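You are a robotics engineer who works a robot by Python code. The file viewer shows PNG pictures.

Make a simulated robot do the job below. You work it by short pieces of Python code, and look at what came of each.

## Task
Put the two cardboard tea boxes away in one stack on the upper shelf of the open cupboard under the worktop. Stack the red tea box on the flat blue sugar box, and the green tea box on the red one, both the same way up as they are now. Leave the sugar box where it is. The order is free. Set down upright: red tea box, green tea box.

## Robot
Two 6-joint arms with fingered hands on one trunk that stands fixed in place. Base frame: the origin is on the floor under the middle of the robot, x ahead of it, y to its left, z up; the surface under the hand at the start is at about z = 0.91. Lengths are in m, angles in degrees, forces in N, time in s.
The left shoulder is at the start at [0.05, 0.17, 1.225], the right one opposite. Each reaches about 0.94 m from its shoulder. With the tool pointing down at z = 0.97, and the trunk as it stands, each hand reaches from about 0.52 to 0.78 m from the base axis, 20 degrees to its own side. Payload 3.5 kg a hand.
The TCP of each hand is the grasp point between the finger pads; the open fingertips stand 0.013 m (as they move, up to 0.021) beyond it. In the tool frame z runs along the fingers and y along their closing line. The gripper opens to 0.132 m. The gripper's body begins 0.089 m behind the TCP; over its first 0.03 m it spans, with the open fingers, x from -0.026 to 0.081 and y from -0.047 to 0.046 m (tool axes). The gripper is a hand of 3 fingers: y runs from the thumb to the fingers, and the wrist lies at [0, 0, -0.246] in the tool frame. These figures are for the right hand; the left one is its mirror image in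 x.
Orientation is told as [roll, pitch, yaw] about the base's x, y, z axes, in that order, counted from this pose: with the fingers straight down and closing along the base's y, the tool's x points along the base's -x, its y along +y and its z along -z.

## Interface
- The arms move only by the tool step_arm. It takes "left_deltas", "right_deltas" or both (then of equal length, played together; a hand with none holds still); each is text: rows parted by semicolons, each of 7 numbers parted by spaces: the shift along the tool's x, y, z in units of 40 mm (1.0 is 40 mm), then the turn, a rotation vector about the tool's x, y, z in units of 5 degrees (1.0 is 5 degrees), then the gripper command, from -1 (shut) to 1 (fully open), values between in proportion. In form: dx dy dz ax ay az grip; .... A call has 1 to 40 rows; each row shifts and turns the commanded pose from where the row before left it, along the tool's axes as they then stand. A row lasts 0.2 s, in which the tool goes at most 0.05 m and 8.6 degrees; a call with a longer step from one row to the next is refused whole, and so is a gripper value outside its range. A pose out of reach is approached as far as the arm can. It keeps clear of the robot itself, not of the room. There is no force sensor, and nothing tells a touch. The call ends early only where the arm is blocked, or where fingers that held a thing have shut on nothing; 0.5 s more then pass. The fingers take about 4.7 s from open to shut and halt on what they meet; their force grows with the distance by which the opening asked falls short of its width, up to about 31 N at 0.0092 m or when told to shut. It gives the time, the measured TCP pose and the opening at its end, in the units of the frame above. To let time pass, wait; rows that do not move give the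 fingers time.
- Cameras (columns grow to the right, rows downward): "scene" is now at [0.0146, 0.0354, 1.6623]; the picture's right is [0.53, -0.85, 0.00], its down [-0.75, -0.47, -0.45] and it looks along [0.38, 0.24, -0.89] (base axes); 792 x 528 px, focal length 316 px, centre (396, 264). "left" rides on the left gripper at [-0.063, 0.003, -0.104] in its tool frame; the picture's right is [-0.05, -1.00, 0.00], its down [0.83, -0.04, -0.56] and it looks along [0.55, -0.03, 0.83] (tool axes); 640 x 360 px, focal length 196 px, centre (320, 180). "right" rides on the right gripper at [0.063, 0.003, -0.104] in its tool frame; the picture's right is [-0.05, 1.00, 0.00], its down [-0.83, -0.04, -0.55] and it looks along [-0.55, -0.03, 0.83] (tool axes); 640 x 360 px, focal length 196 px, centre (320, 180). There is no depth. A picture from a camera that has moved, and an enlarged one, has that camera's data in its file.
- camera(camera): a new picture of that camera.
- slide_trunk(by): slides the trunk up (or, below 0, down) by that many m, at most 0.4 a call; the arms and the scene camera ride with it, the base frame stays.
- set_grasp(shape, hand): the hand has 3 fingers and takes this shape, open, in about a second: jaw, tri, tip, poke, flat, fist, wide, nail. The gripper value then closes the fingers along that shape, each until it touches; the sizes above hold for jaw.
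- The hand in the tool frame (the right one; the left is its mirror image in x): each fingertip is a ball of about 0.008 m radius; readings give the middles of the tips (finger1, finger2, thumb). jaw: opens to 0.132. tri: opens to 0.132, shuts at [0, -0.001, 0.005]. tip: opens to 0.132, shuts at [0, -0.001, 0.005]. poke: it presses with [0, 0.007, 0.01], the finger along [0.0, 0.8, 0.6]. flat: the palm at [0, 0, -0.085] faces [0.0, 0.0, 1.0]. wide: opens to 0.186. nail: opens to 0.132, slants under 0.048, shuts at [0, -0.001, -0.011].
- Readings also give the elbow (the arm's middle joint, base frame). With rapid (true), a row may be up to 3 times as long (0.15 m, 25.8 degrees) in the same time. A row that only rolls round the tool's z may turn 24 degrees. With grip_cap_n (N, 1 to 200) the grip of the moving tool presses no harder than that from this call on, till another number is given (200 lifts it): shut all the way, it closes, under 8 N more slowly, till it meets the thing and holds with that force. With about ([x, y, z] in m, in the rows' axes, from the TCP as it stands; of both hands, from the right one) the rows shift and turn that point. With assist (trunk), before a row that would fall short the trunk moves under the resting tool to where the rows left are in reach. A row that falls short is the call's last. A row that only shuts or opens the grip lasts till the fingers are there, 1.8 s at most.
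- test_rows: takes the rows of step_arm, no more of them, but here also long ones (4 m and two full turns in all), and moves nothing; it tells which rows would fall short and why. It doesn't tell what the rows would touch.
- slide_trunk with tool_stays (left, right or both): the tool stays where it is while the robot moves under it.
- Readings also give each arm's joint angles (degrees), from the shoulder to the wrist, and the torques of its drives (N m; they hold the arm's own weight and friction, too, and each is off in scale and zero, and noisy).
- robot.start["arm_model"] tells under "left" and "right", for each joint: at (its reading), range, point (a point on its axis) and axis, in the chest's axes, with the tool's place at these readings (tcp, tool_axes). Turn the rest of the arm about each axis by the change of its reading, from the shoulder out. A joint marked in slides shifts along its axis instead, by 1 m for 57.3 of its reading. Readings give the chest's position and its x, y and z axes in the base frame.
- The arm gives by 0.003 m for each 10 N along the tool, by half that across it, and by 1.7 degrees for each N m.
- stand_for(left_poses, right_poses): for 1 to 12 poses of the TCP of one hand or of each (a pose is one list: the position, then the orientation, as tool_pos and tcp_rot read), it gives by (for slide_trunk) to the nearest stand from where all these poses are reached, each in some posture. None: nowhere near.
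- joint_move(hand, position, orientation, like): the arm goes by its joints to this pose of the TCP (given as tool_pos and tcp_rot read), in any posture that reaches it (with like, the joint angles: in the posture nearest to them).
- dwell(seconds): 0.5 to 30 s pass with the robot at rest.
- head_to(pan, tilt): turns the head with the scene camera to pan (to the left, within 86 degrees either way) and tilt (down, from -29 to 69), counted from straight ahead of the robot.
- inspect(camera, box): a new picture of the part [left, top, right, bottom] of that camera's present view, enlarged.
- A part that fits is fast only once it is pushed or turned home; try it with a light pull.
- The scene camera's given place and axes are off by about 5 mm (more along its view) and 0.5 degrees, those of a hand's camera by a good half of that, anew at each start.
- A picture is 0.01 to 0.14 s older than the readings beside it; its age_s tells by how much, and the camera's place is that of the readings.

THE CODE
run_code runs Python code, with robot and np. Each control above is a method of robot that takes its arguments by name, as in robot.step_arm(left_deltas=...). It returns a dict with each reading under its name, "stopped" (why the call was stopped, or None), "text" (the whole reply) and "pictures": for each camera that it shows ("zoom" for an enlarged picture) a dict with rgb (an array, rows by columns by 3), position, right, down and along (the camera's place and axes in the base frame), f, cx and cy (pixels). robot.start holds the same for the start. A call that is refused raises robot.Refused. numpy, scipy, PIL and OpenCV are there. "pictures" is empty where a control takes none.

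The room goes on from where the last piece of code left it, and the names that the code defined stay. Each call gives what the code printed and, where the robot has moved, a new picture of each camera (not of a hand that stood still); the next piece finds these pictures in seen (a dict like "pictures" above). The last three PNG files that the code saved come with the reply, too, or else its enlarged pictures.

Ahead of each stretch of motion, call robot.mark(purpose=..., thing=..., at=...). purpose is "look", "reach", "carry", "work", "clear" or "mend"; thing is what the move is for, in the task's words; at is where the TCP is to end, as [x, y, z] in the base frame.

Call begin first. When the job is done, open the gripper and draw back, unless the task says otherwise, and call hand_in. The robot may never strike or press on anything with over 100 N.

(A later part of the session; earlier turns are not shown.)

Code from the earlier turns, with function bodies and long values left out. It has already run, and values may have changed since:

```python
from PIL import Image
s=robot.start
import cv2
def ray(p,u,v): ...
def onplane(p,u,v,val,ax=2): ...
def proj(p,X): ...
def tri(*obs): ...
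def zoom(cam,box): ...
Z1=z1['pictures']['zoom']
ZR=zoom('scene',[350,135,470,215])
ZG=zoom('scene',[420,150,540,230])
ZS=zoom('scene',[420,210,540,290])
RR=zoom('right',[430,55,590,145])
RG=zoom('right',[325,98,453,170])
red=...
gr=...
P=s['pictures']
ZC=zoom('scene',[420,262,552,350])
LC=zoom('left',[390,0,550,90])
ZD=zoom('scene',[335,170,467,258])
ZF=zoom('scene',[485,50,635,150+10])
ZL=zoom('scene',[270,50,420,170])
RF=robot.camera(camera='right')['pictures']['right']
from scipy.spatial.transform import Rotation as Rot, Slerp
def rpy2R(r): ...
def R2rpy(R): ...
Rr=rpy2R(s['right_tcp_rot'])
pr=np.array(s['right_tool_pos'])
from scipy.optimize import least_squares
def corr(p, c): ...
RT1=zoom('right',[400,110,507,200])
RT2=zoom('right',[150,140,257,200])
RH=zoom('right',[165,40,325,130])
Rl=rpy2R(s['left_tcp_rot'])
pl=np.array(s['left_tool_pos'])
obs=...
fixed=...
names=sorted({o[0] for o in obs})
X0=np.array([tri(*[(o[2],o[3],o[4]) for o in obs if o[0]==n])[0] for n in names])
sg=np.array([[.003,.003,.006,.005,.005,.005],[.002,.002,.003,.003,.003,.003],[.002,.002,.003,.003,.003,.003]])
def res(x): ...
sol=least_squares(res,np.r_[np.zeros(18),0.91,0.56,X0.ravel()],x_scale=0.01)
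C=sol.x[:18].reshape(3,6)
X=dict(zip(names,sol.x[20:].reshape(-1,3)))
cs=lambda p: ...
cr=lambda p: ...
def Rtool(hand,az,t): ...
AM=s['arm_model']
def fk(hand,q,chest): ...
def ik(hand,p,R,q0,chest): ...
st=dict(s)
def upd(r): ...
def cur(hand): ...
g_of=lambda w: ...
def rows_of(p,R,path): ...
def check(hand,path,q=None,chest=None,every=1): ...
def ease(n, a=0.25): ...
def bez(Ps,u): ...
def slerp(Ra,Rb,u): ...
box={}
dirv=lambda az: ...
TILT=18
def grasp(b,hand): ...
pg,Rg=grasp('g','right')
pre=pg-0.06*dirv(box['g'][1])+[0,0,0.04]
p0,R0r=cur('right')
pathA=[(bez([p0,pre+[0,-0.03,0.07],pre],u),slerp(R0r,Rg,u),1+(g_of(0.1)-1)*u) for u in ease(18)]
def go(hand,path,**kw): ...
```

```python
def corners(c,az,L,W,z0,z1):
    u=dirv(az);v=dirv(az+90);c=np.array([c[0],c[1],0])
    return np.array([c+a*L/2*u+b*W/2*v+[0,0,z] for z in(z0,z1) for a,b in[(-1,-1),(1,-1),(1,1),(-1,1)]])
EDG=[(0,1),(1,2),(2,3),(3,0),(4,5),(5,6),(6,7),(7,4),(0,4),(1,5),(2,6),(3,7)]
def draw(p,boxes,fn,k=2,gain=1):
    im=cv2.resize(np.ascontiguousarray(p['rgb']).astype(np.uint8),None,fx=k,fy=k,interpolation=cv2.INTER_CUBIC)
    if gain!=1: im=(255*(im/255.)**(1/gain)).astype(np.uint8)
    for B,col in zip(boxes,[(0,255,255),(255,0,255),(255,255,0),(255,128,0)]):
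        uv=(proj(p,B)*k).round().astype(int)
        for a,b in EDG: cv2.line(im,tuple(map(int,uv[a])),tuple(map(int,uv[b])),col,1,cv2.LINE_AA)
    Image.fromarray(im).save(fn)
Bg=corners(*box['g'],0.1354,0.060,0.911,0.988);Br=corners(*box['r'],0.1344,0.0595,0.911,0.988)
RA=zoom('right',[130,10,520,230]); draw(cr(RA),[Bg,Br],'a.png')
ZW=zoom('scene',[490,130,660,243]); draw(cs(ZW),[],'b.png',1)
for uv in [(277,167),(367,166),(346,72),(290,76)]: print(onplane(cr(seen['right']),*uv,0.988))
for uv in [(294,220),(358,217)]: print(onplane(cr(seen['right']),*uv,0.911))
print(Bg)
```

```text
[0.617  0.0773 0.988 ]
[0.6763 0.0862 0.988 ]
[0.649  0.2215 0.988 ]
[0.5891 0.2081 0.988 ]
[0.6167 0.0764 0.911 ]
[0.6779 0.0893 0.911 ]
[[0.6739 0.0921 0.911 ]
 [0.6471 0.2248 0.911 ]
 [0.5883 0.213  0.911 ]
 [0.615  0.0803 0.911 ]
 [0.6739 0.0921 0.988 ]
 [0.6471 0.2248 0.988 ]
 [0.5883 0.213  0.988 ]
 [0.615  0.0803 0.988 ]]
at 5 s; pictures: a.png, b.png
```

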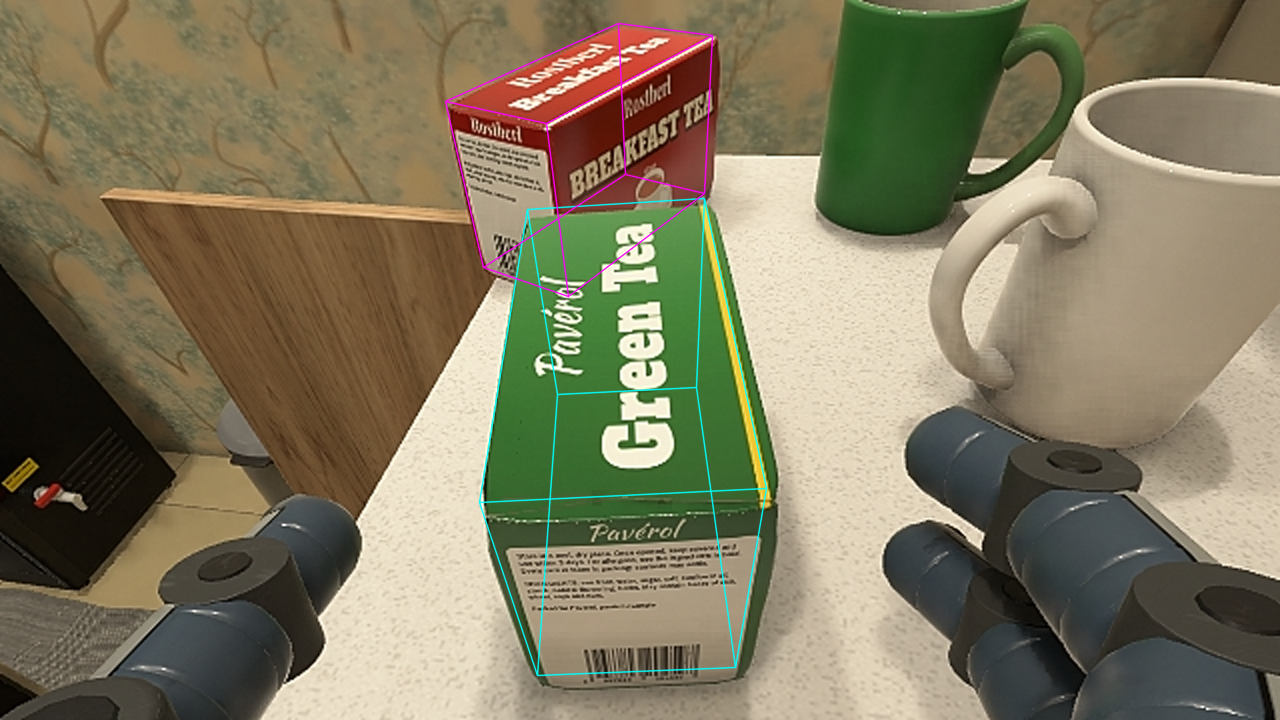

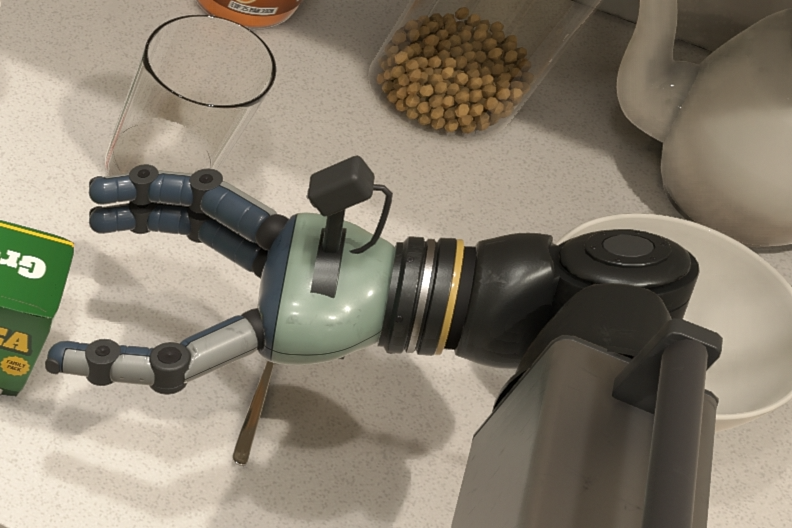

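```python
box['g']=(box['g'][0]+[0.002,-0.002,0],box['g'][1]+0.3)
OFF=0.015
def grasp(b,hand):
    c,az=box[b];p=c-OFF*dirv(az);p[2]=0.911+0.043
    return p,Rtool(hand,az,TILT)
pg,Rg=grasp('g','right')
p0,Ra=cur('right')
path=[(bez([p0,pg-0.02*dirv(box['g'][1])+[0,0,0.01],pg],u),slerp(Ra,Rg,u),g_of(0.1-0.015*u)) for u in ease(7)]
robot.mark(purpose='reach',thing='green tea box',at=[float(v) for v in pg])
r=go('right',path+[(pg,Rg,g_of(0.085)),(pg,Rg,-1)],grip_cap_n=12)
```

```text
stopped None | pos [0.6366 0.1364 0.9528] err [ 0.0005  0.0005 -0.0012] rot err [ 0.16 -0.25 -0.24] | width 0.0594 | q [-6.9, 72.9, 0.0, 14.2, 71.6, -89.0, -18.0] | tips [[0.0118, 0.0304, 0.0054], [-0.0123, 0.0301, 0.0057], [-0.0002, -0.047, 0.0045]] chest [-0.0, 0.0005, 1.2243]
at 9 s; pictures: scene, right
```

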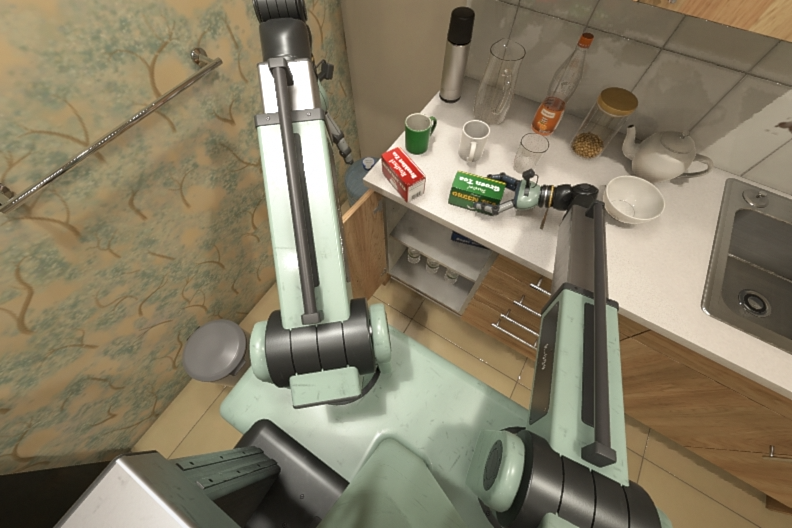

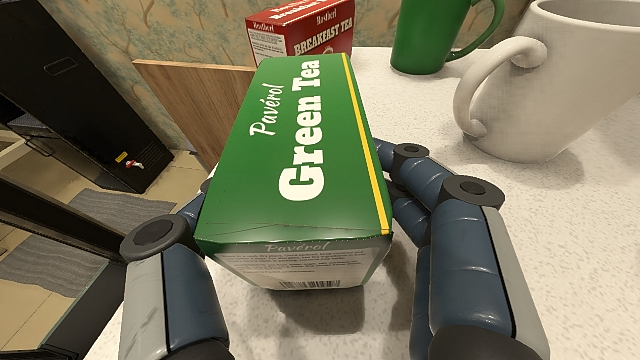

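```python
L,W,H=0.135,0.060,0.077
LOC=np.array([[a*L/2,b*W/2,z] for z in(-H/2,H/2) for a,b in[(-1,-1),(1,-1),(1,1),(-1,1)]])
def fitbox(ob,c0,az0):
    def f(x):
        B=Rot.from_euler('xyz',x[3:],degrees=True).apply(LOC)+x[:3]
        return np.concatenate([(proj(p,B[i])-uv)/p['f']*np.linalg.norm(B[i]-p['position'])*1000*w for p,i,uv,w in ob])
    so=least_squares(f,np.r_[c0,0,0,az0],x_scale=[.001]*3+[1]*3)
    print('box',so.x,'rms mm',np.sqrt(np.mean(so.fun**2)))
    return so.x[:3],Rot.from_euler('xyz',so.x[3:],degrees=True).as_matrix()
G0=cr(seen['right'])
cg,Qg=fitbox([(G0,7,(195,238),1),(G0,4,(392,235),1),(G0,5,(348,52),1),(G0,6,(262,57),1),(G0,3,(274,290),1),(G0,0,(361,286),1)],[0.63,0.15,0.95],101)
draw(G0,[LOC@Qg.T+cg],'a.png')
ZG2=zoom('scene',[420,150,540,230]);draw(cs(ZG2),[LOC@Qg.T+cg,Bg],'b.png',1)
```

```text
box [  0.6282   0.1475   0.9496  -1.9141  -0.9613 101.6844] rms mm 2.0498882140094925
at 9 s; pictures: a.png, b.png
```

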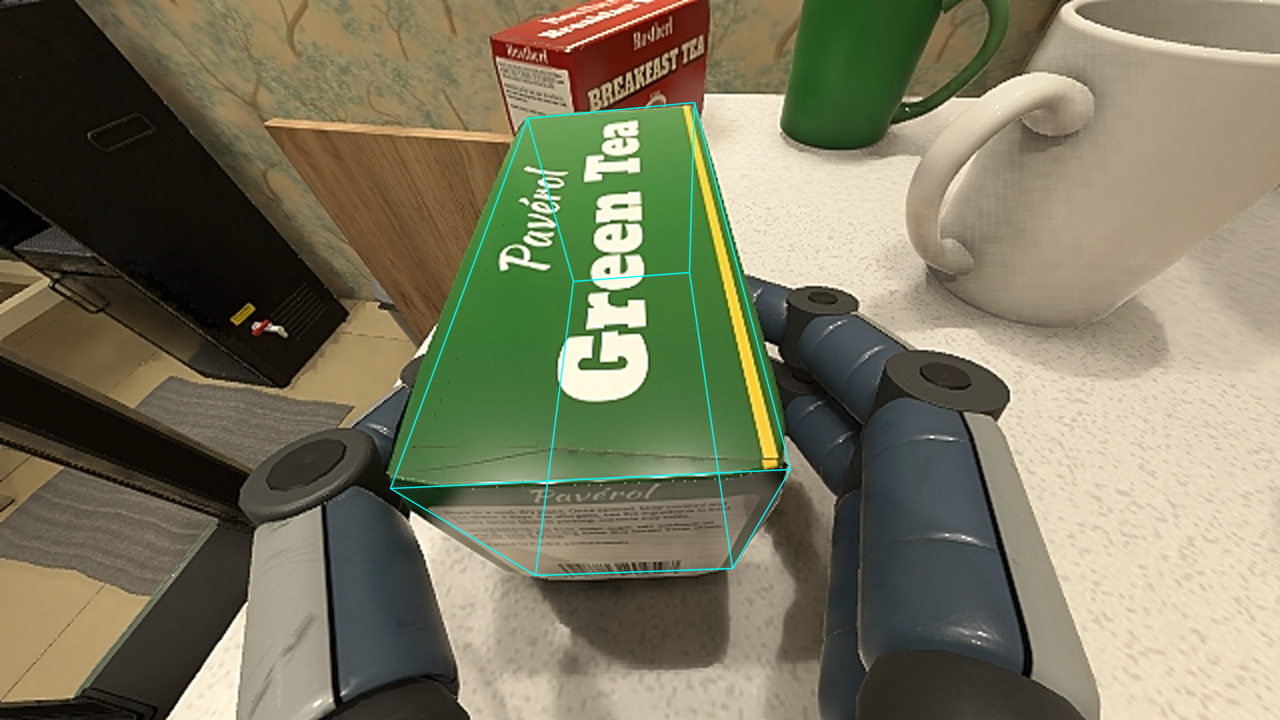

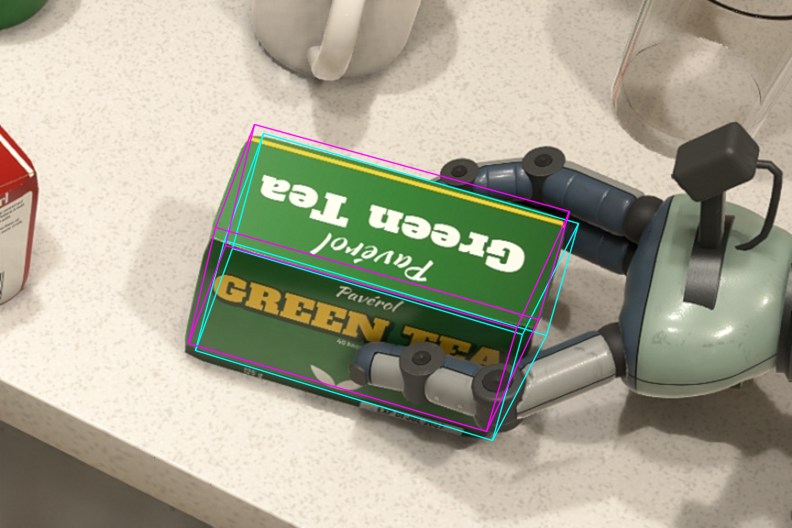

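```python
p0,Ra=cur('right')
Qg=Rot.from_euler('z',101.6,degrees=True).as_matrix();cg=np.array([0.627,0.1495,0.9495])
inh={'right':(Ra.T@(cg-p0),Ra.T@Qg)};print(inh)
Rs=Rtool('right',88,TILT);ps=np.array([0.408,-0.365,1.10])+0.246*Rs[:,2]
pathB=[(bez([p0,p0+[0,0,0.075],p0+[-0.05,-0.03,0.08],ps],u),slerp(Ra,Rs,u*u*(3-2*u)),-1) for u in ease(20,0.3)]
check('right',pathB,every=2)
print(robot.test_rows(right_deltas=rows_of(p0,Ra,pathB))['text'])
pr_,Rr_=grasp('r','left');pr_=pr_+0.005*Rr_[:,1]
preL=pr_-0.065*dirv(box['r'][1])+[0,0,0.045]
p1,Rb=cur('left')
pathC=[(bez([p1,np.array([0.45,0.27,1.10]),preL],u),slerp(Rb,Rr_,u),1+(g_of(0.1)-1)*u) for u in ease(18)]
check('left',pathC)
print(robot.test_rows(left_deltas=rows_of(p1,Rb,pathC))['text'])
```

```text
{'right': (array([ 0.0014, -0.0068,  0.015 ]), array([[ 0.3073,  0.0038,  0.9516],
       [-0.0027, -1.    ,  0.0048],
       [ 0.9516, -0.0041, -0.3073]]))}
0 [0.637 0.136 0.955] wrist [ 0.683 -0.093  1.031] [ -6.9  73.1  -0.   14.1  71.6 -88.9 -17.7] 
2 [0.636 0.136 0.966] wrist [ 0.681 -0.094  1.042] [ -6.9  74.    0.   13.8  71.6 -89.1 -16.9] 
4 [0.632 0.133 0.984] wrist [ 0.675 -0.097  1.059] [ -6.7  75.3  -0.   13.2  71.7 -89.  -15.4] 
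6 [0.622 0.124 1.002] wrist [ 0.657 -0.107  1.078] [ -5.9  76.5  -0.   11.9  71.9 -88.4 -13.9] 
8 [0.603 0.105 1.015] wrist [ 0.627 -0.128  1.091] [ -4.2  77.   -0.   10.   72.1 -87.7 -13.1] 
10 [0.575 0.074 1.023] wrist [ 0.588 -0.16   1.099] [ -1.1  76.8   0.    7.6  72.  -88.  -13.3] 
12 [0.536 0.028 1.027] wrist [ 0.539 -0.206  1.103] [  4.3  76.   -0.    4.9  71.3 -90.3 -14.9] 
14 [ 0.488 -0.033  1.027] wrist [ 0.484 -0.267  1.103] [ 12.7  74.7   0.    2.3  69.5 -95.9 -18.3] 
16 [ 0.447 -0.089  1.025] wrist [ 0.439 -0.323  1.101] [  21.5   73.6   -0.     0.9   66.6 -102.6  -22.2] 
18 [ 0.421 -0.124  1.024] wrist [ 0.413 -0.358  1.1  ] [  27.4   73.1   -0.     0.4   64.2 -107.4  -25.1] 
19 [ 0.416 -0.131  1.024] wrist [ 0.408 -0.365  1.1  ] [  28.6   73.    -0.     0.4   63.7 -108.5  -25.7] 
every row is in reach
right fingertips at the last pose, as now bent (base frame): [[0.448, -0.124, 1.035], [0.447, -0.131, 1.012], [0.37, -0.126, 1.024]]
0 [0.377 0.446 1.174] wrist [0.374 0.445 1.42 ] [  40.3  114.7    0.     2.7    0.3 -113.8   50.4] 
1 [0.382 0.437 1.17 ] wrist [0.37  0.43  1.416] [  39.1  114.8   -0.     2.     0.4 -111.8   53.3] 
2 [0.388 0.422 1.163] wrist [0.366 0.407 1.408] [  36.9  114.9    0.     0.9    0.4 -108.6   57.8] 
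3 [0.397 0.404 1.154] wrist [0.36  0.377 1.396] [  33.8  114.6   -0.    -0.6   -0.4 -104.    63.9] LIMIT
4 [0.408 0.383 1.143] wrist [0.354 0.342 1.379] [ 29.5 113.8   0.   -2.2  -2.4 -98.   71.8] LIMIT
5 [0.419 0.365 1.131] wrist [0.351 0.307 1.36 ] [ 24.5 112.3   0.   -3.6  -5.7 -91.6  80.4] LIMIT
6 [0.43  0.348 1.119] wrist [0.349 0.273 1.338] [ 19.1 109.8  -0.   -4.8 -10.4 -85.   89.8] LIMIT
7 [0.442 0.333 1.106] wrist [0.349 0.241 1.315] [ 13.4 106.3   0.   -5.7 -16.4 -78.5 100.5] LIMIT
8 [0.454 0.321 1.094] wrist [0.351 0.212 1.289] [  7.9 101.9  -0.   -6.3 -23.7 -72.6 112.4] LIMIT
9 [0.465 0.311 1.081] wrist [0.356 0.184 1.261] [  2.7  96.8  -0.   -6.4 -32.1 -67.9 125.5] LIMIT
10 [0.477 0.303 1.067] wrist [0.364 0.159 1.232] [ -2.   91.3   0.   -6.1 -41.3 -64.9 139.5] LIMIT
11 [0.489 0.297 1.054] wrist [0.374 0.137 1.202] [ -5.8  86.    0.   -5.4 -50.4 -63.8 153.4] LIMIT
12 [0.502 0.293 1.04 ] wrist [0.387 0.118 1.17 ] [ -8.8  80.9  -0.   -4.3 -58.8 -64.5 166.5] LIMIT
13 [0.514 0.291 1.027] wrist [0.402 0.103 1.139] [-10.9  76.5  -0.   -2.9 -66.  -66.5 178. ] LIMIT
14 [0.523 0.291 1.015] wrist [0.416 0.092 1.113] [-12.   73.3  -0.   -1.7 -70.9 -68.8 186.3] LIMIT
15 [0.531 0.292 1.007] wrist [0.428 0.086 1.093] [-12.5  71.2   0.   -0.7 -74.  -70.8 191.8] LIMIT
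16 [0.536 0.293 1.002] wrist [0.435 0.083 1.081] [-12.8  70.    0.    0.  -75.9 -72.2 195.2] LIMIT
17 [0.538 0.294 0.999] wrist [0.439 0.082 1.075] [-12.8  69.4   0.    0.4 -76.7 -72.8 196.7] LIMIT
left hand would fall short: row 4, 5, 6, 7, 8, 9, 10, 11, 12, 13, 14, 15, 16, 17, 18 (row 4: joint 3 at its end (1 is at the shoulder); short by 0.012 m and 3.0 degrees; another posture of the arm reaches the last pose; with assist the robot looks for a place from which the rows are in reach)
left fingertips at the last pose, as now bent (base frame): [[0.475, 0.332, 1.008], [0.471, 0.325, 0.986], [0.608, 0.265, 0.997]]
at 9 s; pictures: scene
```

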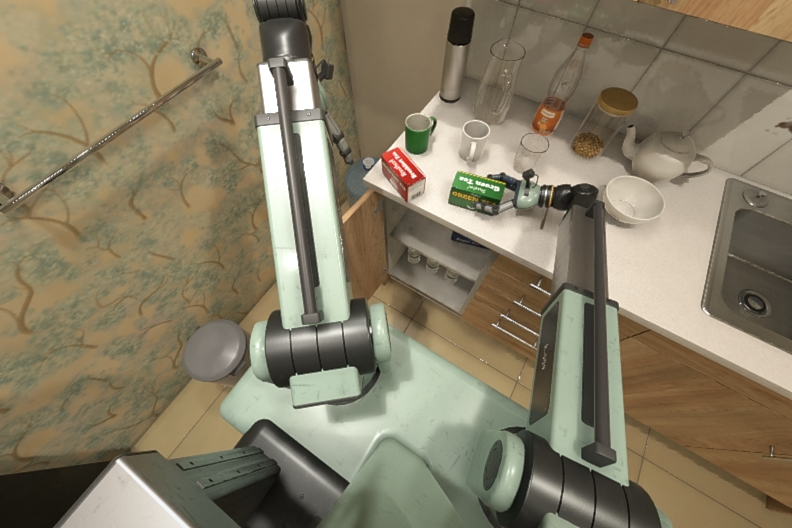

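```python
robot.mark(purpose='carry',thing='green tea box',at=[float(v) for v in ps])
r=go('right',pathB)
def Rleft(az,t): return Rtool('right',az,t)   # camera underneath
TL=30
c,az=box['r'];Rr_=Rleft(az,TL);pr_=c-0.017*dirv(az);pr_[2]=0.911+0.047;pr_=pr_+0.005*Rr_[:,1]
preL=pr_-0.055*dirv(az)+[0,0,0.035]
def spheres(hand,p,R,w):
    h=w/2+0.008;S=[];sx=1 if hand=='right' else -1
    for x,sgn in[(0.012,1),(-0.012,1),(0,-1)]:
        pts=np.array([[x,sgn*h,0.005],[x,sgn*max(h,0.6*h+0.024),-0.021],[x,sgn*(0.047+0.2*h),-0.053],[x,sgn*0.028,-0.1]])
        for a,b in zip(pts[:-1],pts[1:]):
            for u in(0,.5):S.append((a+(b-a)*u,0.011))
    S+=[((0,0.018,-0.115),0.03),((0,-0.018,-0.115),0.03),((0,0,-0.15),0.03),((0,0,-0.18),0.032),((0,0,-0.21),0.035),((0,0,-0.246),0.045),((sx*0.066,0.003,-0.112),0.019)]
    return [(p+R@np.array(a),r_) for a,r_ in S]
def dbox(x,c,az,half):
    l=np.abs(Rot.from_euler('z',-az,degrees=True).apply(x-np.array(c)))-half
    return np.linalg.norm(np.maximum(l,0))+min(l.max(),0)
def aabb(lo,hi): lo,hi=np.array(lo),np.array(hi);return ((lo+hi)/2,0,(hi-lo)/2)
OB={'top':aabb([0.526,-1,0.88],[1.2,0.477,0.911]),'door':([0.34,0.458,0.52],-4,np.array([0.225,0.01,0.36])),'red':([*box['r'][0][:2],0.9495],box['r'][1],np.array([L,W,H])/2)}
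def clear(hand,path,OB,extra=None):
    best={}
    for i,(p,R,g) in enumerate(path):
        S=spheres(hand,p,R,max((g+1)*0.066,0.06))
        if extra: S+=extra(p,R)
        for k,o in OB.items():
            d=min(dbox(x,*o)-r_ for x,r_ in S)
            if k not in best or d<best[k][0]: best[k]=(round(float(d),3),i)
    print(best)
chest=np.array(st['chest position'])
q0=np.array(st['left_joint angles']);q1=ik('left',preL,Rr_,np.array([-10,76,0,1,-62,-68,5.]),chest);print(q1)
pathC=[]
for u in ease(18):
    uw=1-(1-u)**1.5
    q=q0+(q1-q0)*np.array([uw,u,u,u,uw,uw,uw]);p,R=fk('left',q,chest);R=Rot.from_matrix(R).as_matrix()
    pathC.append((p,R,1+(g_of(0.1)-1)*u))
check('left',pathC,every=2);clear('left',pathC,OB)
print(robot.test_rows(left_deltas=rows_of(*cur('left'),pathC))['text'])
```

```text
stopped None | pos [ 0.4158 -0.1308  1.0261] err [-0.0004  0.0004  0.0021] rot err [-0.1   0.03  0.2 ] | width 0.0589 | q [28.6, 73.4, 0.0, 0.4, 63.6, -108.9, -25.3] | tips [[0.0121, 0.03, 0.0065], [-0.0123, 0.0301, 0.0057], [-0.0002, -0.047, 0.0045]] chest [0.0004, -0.0003, 1.2245]
[ -9.1156  75.2768  -0.       0.5229 -63.0215 -69.1797   5.4271]
0 [0.379 0.449 1.172] wrist [0.382 0.444 1.418] [  39.7  114.2    0.     3.    -1.2 -113.9   48.4] 
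2 [0.399 0.447 1.152] wrist [0.41  0.417 1.396] [  34.6  111.4   -0.     2.8   -7.8 -109.2   43.9] 
4 [0.434 0.441 1.123] wrist [0.451 0.362 1.355] [  25.7  106.3    0.     2.5  -19.  -101.1   36.1] 
6 [0.472 0.425 1.099] wrist [0.481 0.297 1.309] [ 16.6 100.6   0.    2.1 -30.5 -92.7  28.1] 
8 [0.507 0.399 1.081] wrist [0.495 0.235 1.264] [  8.4  94.9  -0.    1.8 -40.8 -85.2  20.9] 
10 [0.536 0.365 1.063] wrist [0.495 0.18  1.219] [  1.4  89.2  -0.    1.4 -49.8 -78.8  14.7] 
12 [0.554 0.33  1.04 ] wrist [0.485 0.136 1.176] [ -4.3  83.5   0.    1.  -57.  -73.5   9.6] 
14 [0.558 0.304 1.014] wrist [0.471 0.111 1.139] [ -7.9  78.5   0.    0.7 -61.5 -70.3   6.5] 
16 [0.552 0.297 0.997] wrist [0.462 0.104 1.119] [ -9.   75.8  -0.    0.6 -62.9 -69.2   5.5] 
17 [0.55  0.297 0.993] wrist [0.46  0.104 1.116] [ -9.1  75.3  -0.    0.5 -63.  -69.2   5.4] 
{'top': (0.058, 17), 'door': (0.146, 17), 'red': (0.011, 16)}
Traceback (most recent call last):
  File "code17", line 37, in <module>
    print(robot.test_rows(left_deltas=rows_of(*cur('left'),pathC))['text'])
                                      ~~~~~~~^^^^^^^^^^^^^^^^^^^^
  File "code11", line 35, in rows_of
    assert np.linalg.norm(d)<0.0495 and np.linalg.norm(w)<8.55,(np.linalg.norm(d),np.linalg.norm(w))
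           ^^^^^^^^^^^^^^^^^^^^^^^^^^^^^^^^^^^^^^^^^^^^^^^^^^^
AssertionError: (np.float64(0.024516522589167828), np.float64(10.364156482640396))
at 13 s; pictures: scene, right
```

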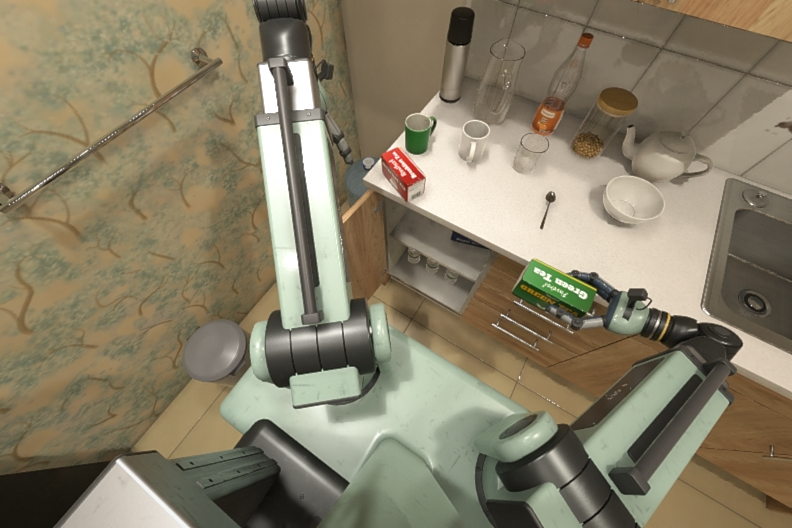

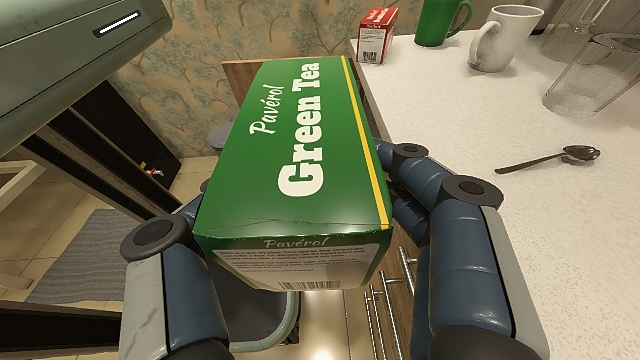

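```python
pathC=[]
for u in ease(25):
    uw=1-(1-u)**1.4
    q=q0+(q1-q0)*np.array([uw,u,u,u,uw,uw,uw]);p,R=fk('left',q,chest);R=Rot.from_matrix(R).as_matrix()
    pathC.append((p,R,1+(g_of(0.1)-1)*u))
clear('left',pathC,OB)
t=robot.test_rows(left_deltas=rows_of(*cur('left'),pathC))['text'];print(t)
if t.startswith('every row'):
    robot.mark(purpose='reach',thing='red tea box',at=[float(v) for v in pr_])
    r=go('left',pathC)
```

```text
{'top': (0.058, 24), 'door': (0.146, 24), 'red': (0.012, 23)}
every row is in reach
left fingertips at the last pose, as now bent (base frame): [[0.617, 0.265, 0.981], [0.622, 0.276, 1.002], [0.484, 0.332, 0.992]]
stopped None | pos [0.5502 0.297  0.9936] err [0.     0.0002 0.0006] rot err [ 0.03 -0.18  0.16] | width 0.1013 | q [-9.2, 75.4, 0.0, 0.5, -63.1, -69.3, 5.6] | tips [[-0.0119, 0.0583, 0.0054], [0.0122, 0.0581, 0.0066], [0.0001, -0.0593, 0.0041]] chest [0.0006, -0.0007, 1.2245]
at 19 s; pictures: scene, left
```

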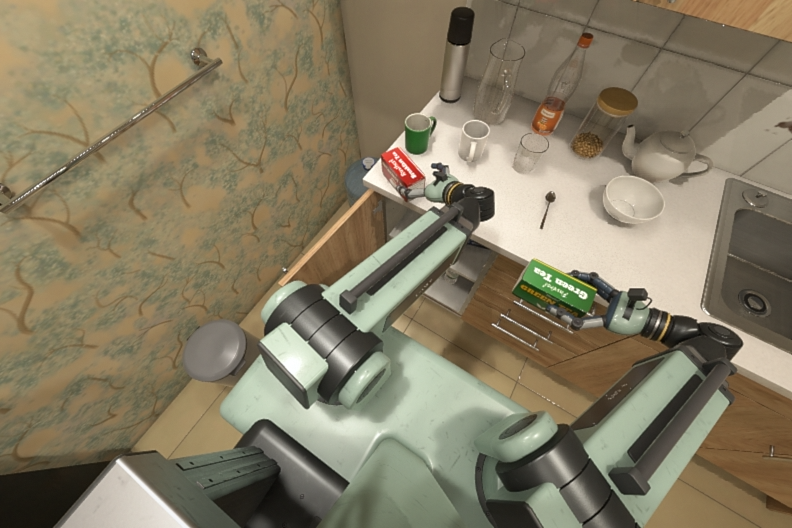

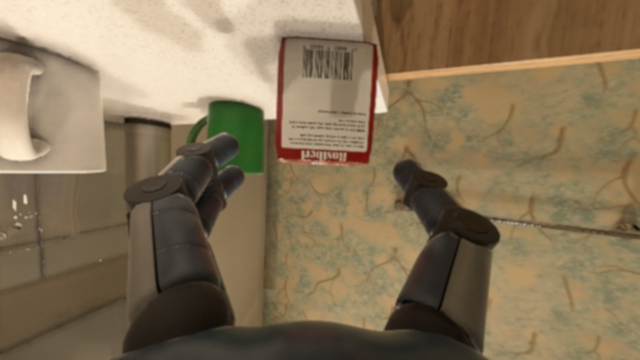

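```python
cl=lambda p:corr(p,C[2])
LA=seen['left']
draw(cl(LA),[Br],'a.png')
for i,uv in [(0,(281,37)),(3,(377,42)),(4,(277,162)),(7,(369,164))]:
    print(i,proj(cl(LA),Br[i]),uv)
```

```text
0 [285.5138  34.9516] (281, 37)
3 [382.5916  41.8019] (377, 42)
4 [280.9079 162.3939] (277, 162)
7 [374.1152 167.0575] (369, 164)
at 19 s; pictures: a.png
```

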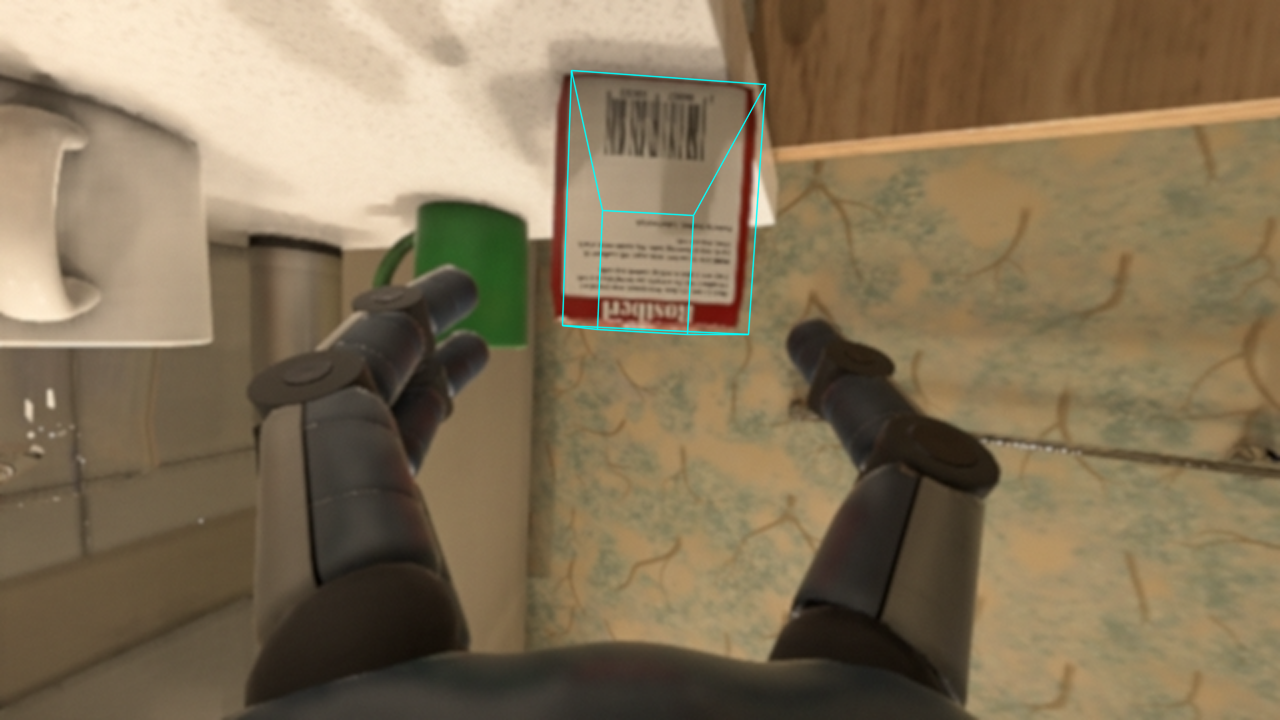

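```python
p0,Ra=cur('left');pr2=pr_+0.001*Rr_[:,1]
path=[(bez([p0,pr2-0.02*dirv(az)+[0,0,0.01],pr2],u),slerp(Ra,Rr_,u),g_of(0.1-0.01*u)) for u in ease(7)]
clear('left',path,OB)
robot.mark(purpose='reach',thing='red tea box',at=[float(v) for v in pr2])
r=go('left',path+[(pr2,Rr_,g_of(0.09)),(pr2,Rr_,-1)],grip_cap_n=12)
ZR2=zoom('scene',[350,135,470,215]);draw(cs(ZR2),[Br],'b.png',1)
```

```text
{'top': (0.023, 6), 'door': (0.087, 6), 'red': (0.006, 5)}
stopped None | pos [0.5746 0.3471 0.9572] err [ 0.0003  0.0008 -0.0008] rot err [-0.05 -0.36 -0.08] | width 0.06 | q [-2.2, 71.6, 0.0, 2.2, -65.3, -61.5, 6.2] | tips [[-0.0119, 0.0318, 0.0056], [0.0117, 0.032, 0.0045], [0.0007, -0.0447, 0.0035]] chest [0.0006, -0.0006, 1.2245]
at 23 s; pictures: scene, left, b.png
```

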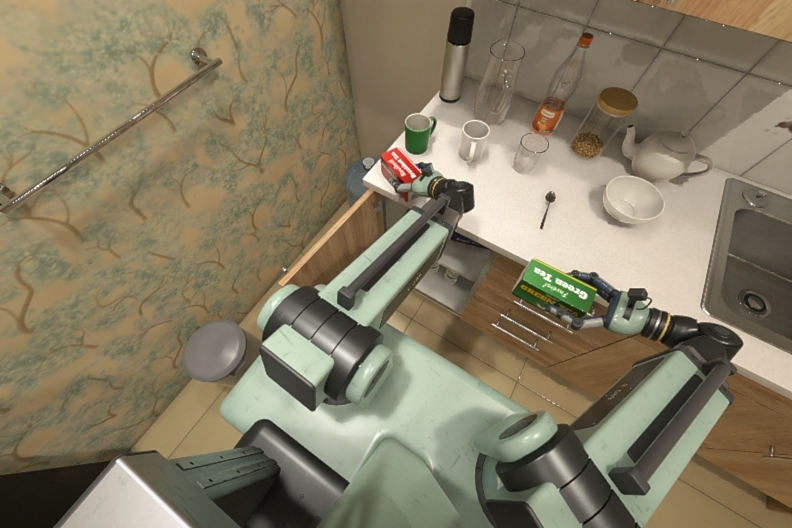

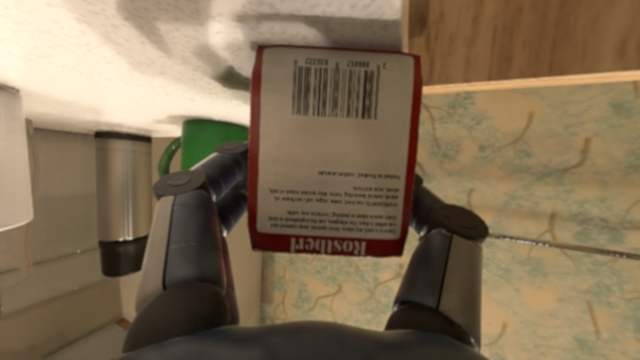

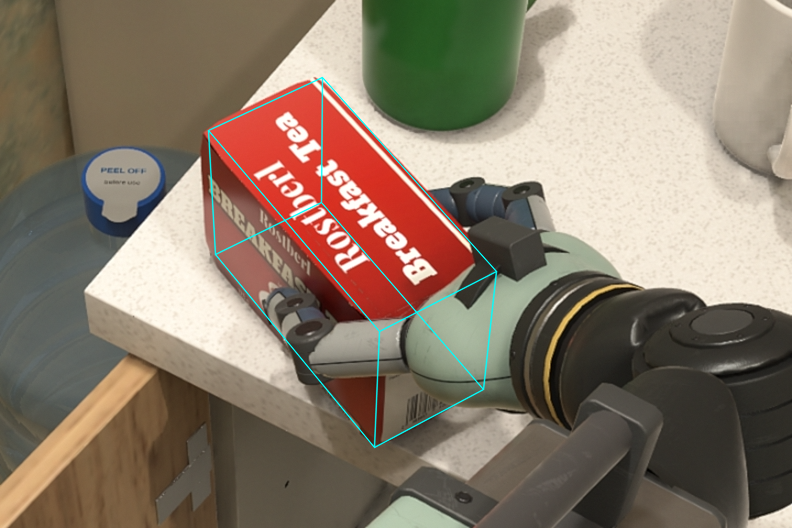

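```python
LG=seen['left']
p0,Ra=cur('left')
Qr=Rot.from_euler('z',66.5,degrees=True).as_matrix();cr_=np.array([0.5745,0.365,0.9495])
inh['left']=(Ra.T@(cr_-p0),Ra.T@Qr);print(inh['left'])
def pose_w(w,az,t):
    R=Rtool('right',az,t);return np.array(w)+0.246*R[:,2],R
def boxpts(hand):
    def f(p,R):
        c=p+R@inh[hand][0];Q=R@inh[hand][1];B=LOC@Q.T+c
        return [(x,0.001) for x in B]+[(B[a]+(B[b]-B[a])*u,0.001) for a,b in EDG for u in (.25,.5,.75)]
    return f
w0=p0-0.246*Ra[:,2];w1=np.array([0.452,0.06,1.148])
pathD=[(*pose_w(bez([w0,w0+[0,0,0.05],w1+[0.018,0.04,0],w1],u),az+(93-az)*u**1.6,TL),-1) for u in ease(12,0.3)]
check('left',pathD,every=2);OB.pop('red');clear('left',pathD[3:],OB,boxpts('left'))
OB['drawers']=aabb([0.567,-1,0.15],[1.2,0.033,0.88]);OB['handles']=aabb([0.522,-0.45,0.38],[0.57,-0.10,0.82])
for h,(p,R) in [('left',pathD[-1][:2]),('right',cur('right'))]:
    clear(h,[(p-[0,0,d],R,-1) for d in np.linspace(0,0.4,21)],OB,boxpts(h))
t=robot.test_rows(left_deltas=rows_of(*cur('left'),pathD))['text'];print(t)
if t.startswith('every row'):
    robot.mark(purpose='carry',thing='red tea box',at=[float(v) for v in pathD[-1][0]])
    r=go('left',pathD)
```

```text
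(array([ 0.0014, -0.0077,  0.0178]), array([[ 0.4984, -0.0078,  0.8669],
       [-0.0263, -0.9996,  0.0061],
       [ 0.8665, -0.0258, -0.4985]]))
0 [0.573 0.347 0.96 ] wrist [0.484 0.154 1.083] [ -2.   71.9   0.    2.1 -65.1 -61.6   5.5] 
2 [0.567 0.346 0.978] wrist [0.483 0.15  1.101] [ -2.5  74.    0.    1.7 -63.9 -64.2   4.2] 
4 [0.547 0.335 1.001] wrist [0.478 0.134 1.124] [ -4.7  76.8  -0.    1.2 -62.4 -71.3   4.8] 
6 [0.515 0.317 1.016] wrist [0.47  0.108 1.139] [ -8.2  78.6   0.    0.7 -61.  -81.1   8.1] 
8 [0.474 0.292 1.024] wrist [0.46  0.08  1.147] [-12.3  79.4  -0.    0.4 -58.9 -92.   13.5] 
10 [0.446 0.276 1.025] wrist [0.453 0.063 1.148] [-14.8  79.5  -0.    0.2 -57.  -98.9  17.7] 
11 [0.441 0.273 1.025] wrist [0.452 0.06  1.148] [ -15.2   79.5    0.     0.2  -56.6 -100.1   18.4] 
{'top': (0.032, 0), 'door': (0.064, 0)}
{'top': (0.017, 8), 'door': (0.08, 7), 'drawers': (0.073, 13), 'handles': (0.13, 20)}
{'top': (0.046, 8), 'door': (0.488, 20), 'drawers': (0.087, 20), 'handles': (0.042, 20)}
every row is in reach
left fingertips at the last pose, as now bent (base frame): [[0.473, 0.272, 1.013], [0.473, 0.284, 1.034], [0.396, 0.273, 1.025]]
stopped None | pos [0.4415 0.2717 1.0264] err [ 0.0006 -0.0011  0.0014] rot err [0.08 0.5  0.07] | width 0.0595 | q [-15.4, 79.7, 0.0, 0.3, -56.6, -100.5, 17.9] | tips [[-0.0119, 0.0318, 0.0056], [0.0117, 0.032, 0.0045], [0.0007, -0.0447, 0.0035]] chest [0.0006, -0.0007, 1.2245]
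at 26 s; pictures: scene, left
```

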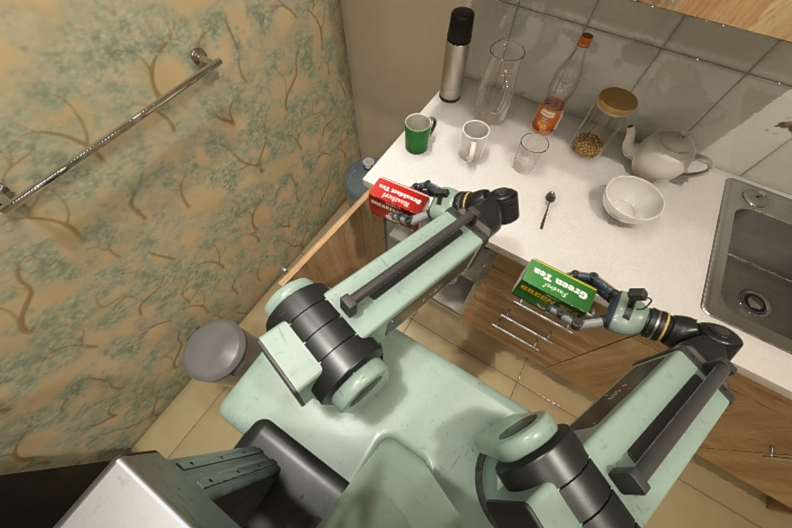

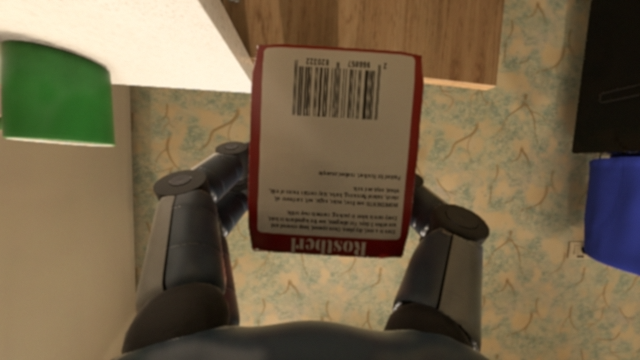

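```python
Lp=cl(seen['left']);p,R=cur('left')
def on_tool(pic,u,v,p,R,x):
    o,d=ray(pic,u,v);t=(x-R[:,0]@(o-p))/(R[:,0]@d);return o+t*d
print('finger outer',on_tool(Lp,153,186,p,R,-0.022),on_tool(Lp,143,240,p,R,-0.012))
print('edge',onplane(Lp,196,0,0.911),onplane(Lp,250,88,0.911))
print('door',onplane(Lp,497,88,0.877),onplane(Lp,425,82,0.877))
ZW=zoom('scene',[400,150,550,250]);Zc=cs(ZW)
w=p-0.246*R[:,2]
draw(Zc,[corners(w,0,0.09,0.09,w[2],w[2]),corners([0.526,0.1],0,0.0,0.5,w[2],w[2])],'a.png',1)
```

```text
finger outer [0.5017 0.2196 1.0323] [0.4997 0.2124 1.0479]
edge [0.531  0.3022 0.911 ] [0.5367 0.4582 0.911 ]
door [0.1253 0.4756 0.877 ] [0.2572 0.4731 0.877 ]
at 26 s; pictures: a.png
```

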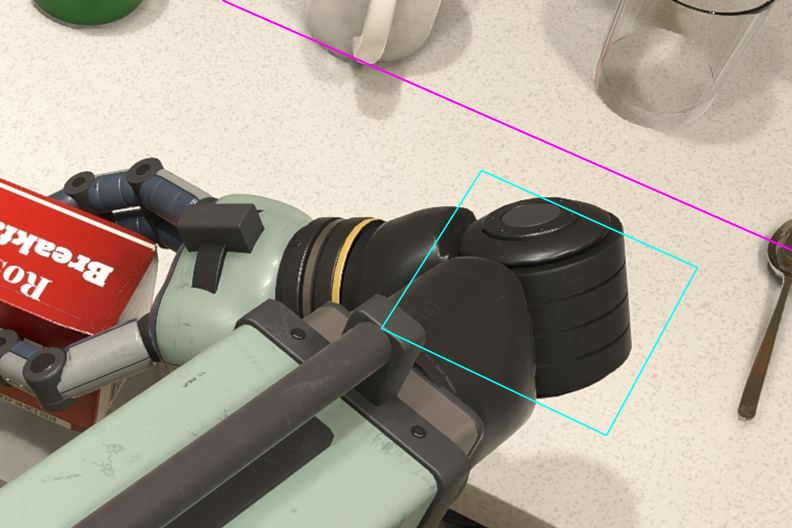

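```python
p,R=cur('left')
robot.mark(purpose='carry',thing='red tea box',at=[float(p[0]),float(p[1]),float(p[2]-0.4)])
r=upd(robot.slide_trunk(by=-0.4));print(r['text'])
```

```text
clock: 31.2
left_tool_pos: [0.4407, 0.2712, 0.6246]
left_tcp_rot: [-1.0, 60.1, -87.8]
left_width: 0.0595
left_shape: jaw
left_fingertips: [[-0.0119, 0.0318, 0.0056], [0.0117, 0.032, 0.0045], [0.0007, -0.0447, 0.0035]]
left_joint angles: [-15.5, 79.6, 0.0, 0.3, -56.6, -100.6, 18.1]
left_joint torques: [0.24, 9.39, -0.15, -4.37, -1.06, -0.24, 0.01]
left_elbow: [0.3597, 0.0855, 0.7659]
right_tool_pos: [0.4162, -0.1316, 0.6253]
right_tcp_rot: [-0.2, 71.9, -91.9]
right_width: 0.0589
right_shape: jaw
right_fingertips: [[0.0121, 0.03, 0.0065], [-0.0123, 0.0301, 0.0057], [-0.0002, -0.047, 0.0045]]
right_joint angles: [28.6, 73.3, 0.0, 0.4, 63.5, -108.9, -25.5]
right_joint torques: [-0.56, 7.93, -1.02, -6.63, 1.15, -0.46, 0.17]
right_elbow: [0.3249, -0.3202, 0.733]
trunk travel left (down, up): [-0.31, 0.4]
chest position: [0.0001, 0.0009, 0.8256]
chest axes: [[1.0, 0.0, 0.0], [0.0, 1.0, 0.0002], [0.0, -0.0002, 1.0]]
head pan, tilt: [32.2, 63.0]
at 31 s; pictures: scene, right, left
```

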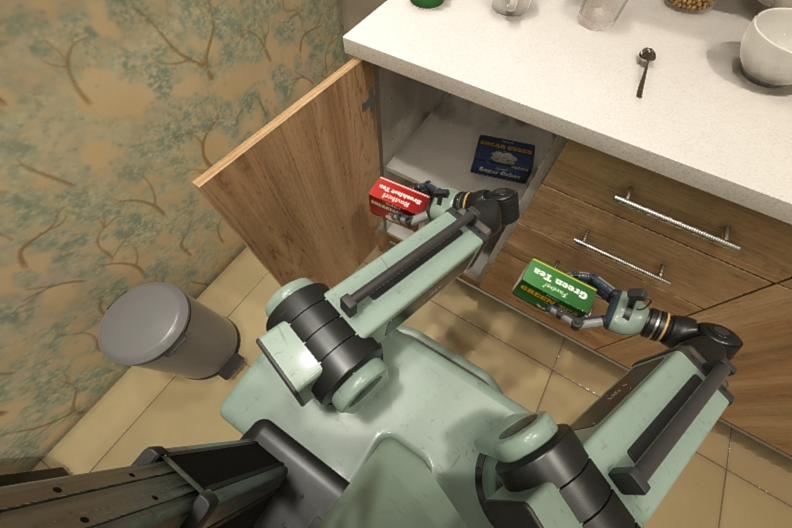

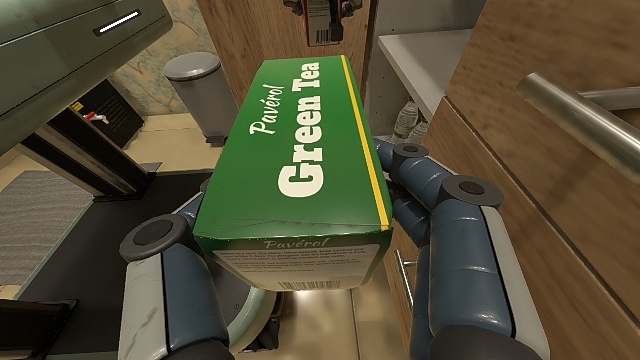

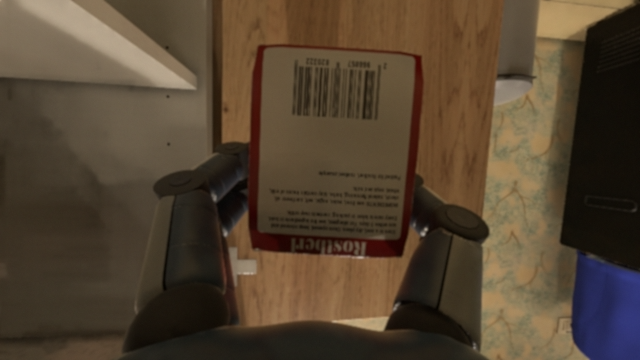

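```python
S1=dict(seen)
SB=zoom('scene',[440,110,572,198]);SO=zoom('scene',[335,40,560,190]);SR=zoom('right',[340,0,500,90])
draw(SB,[],'a.png',2,1.6);draw(SO,[],'b.png',1,1.5);draw(SR,[],'c.png',1,1.4)
```

```text
at 31 s; pictures: a.png, b.png, c.png
```

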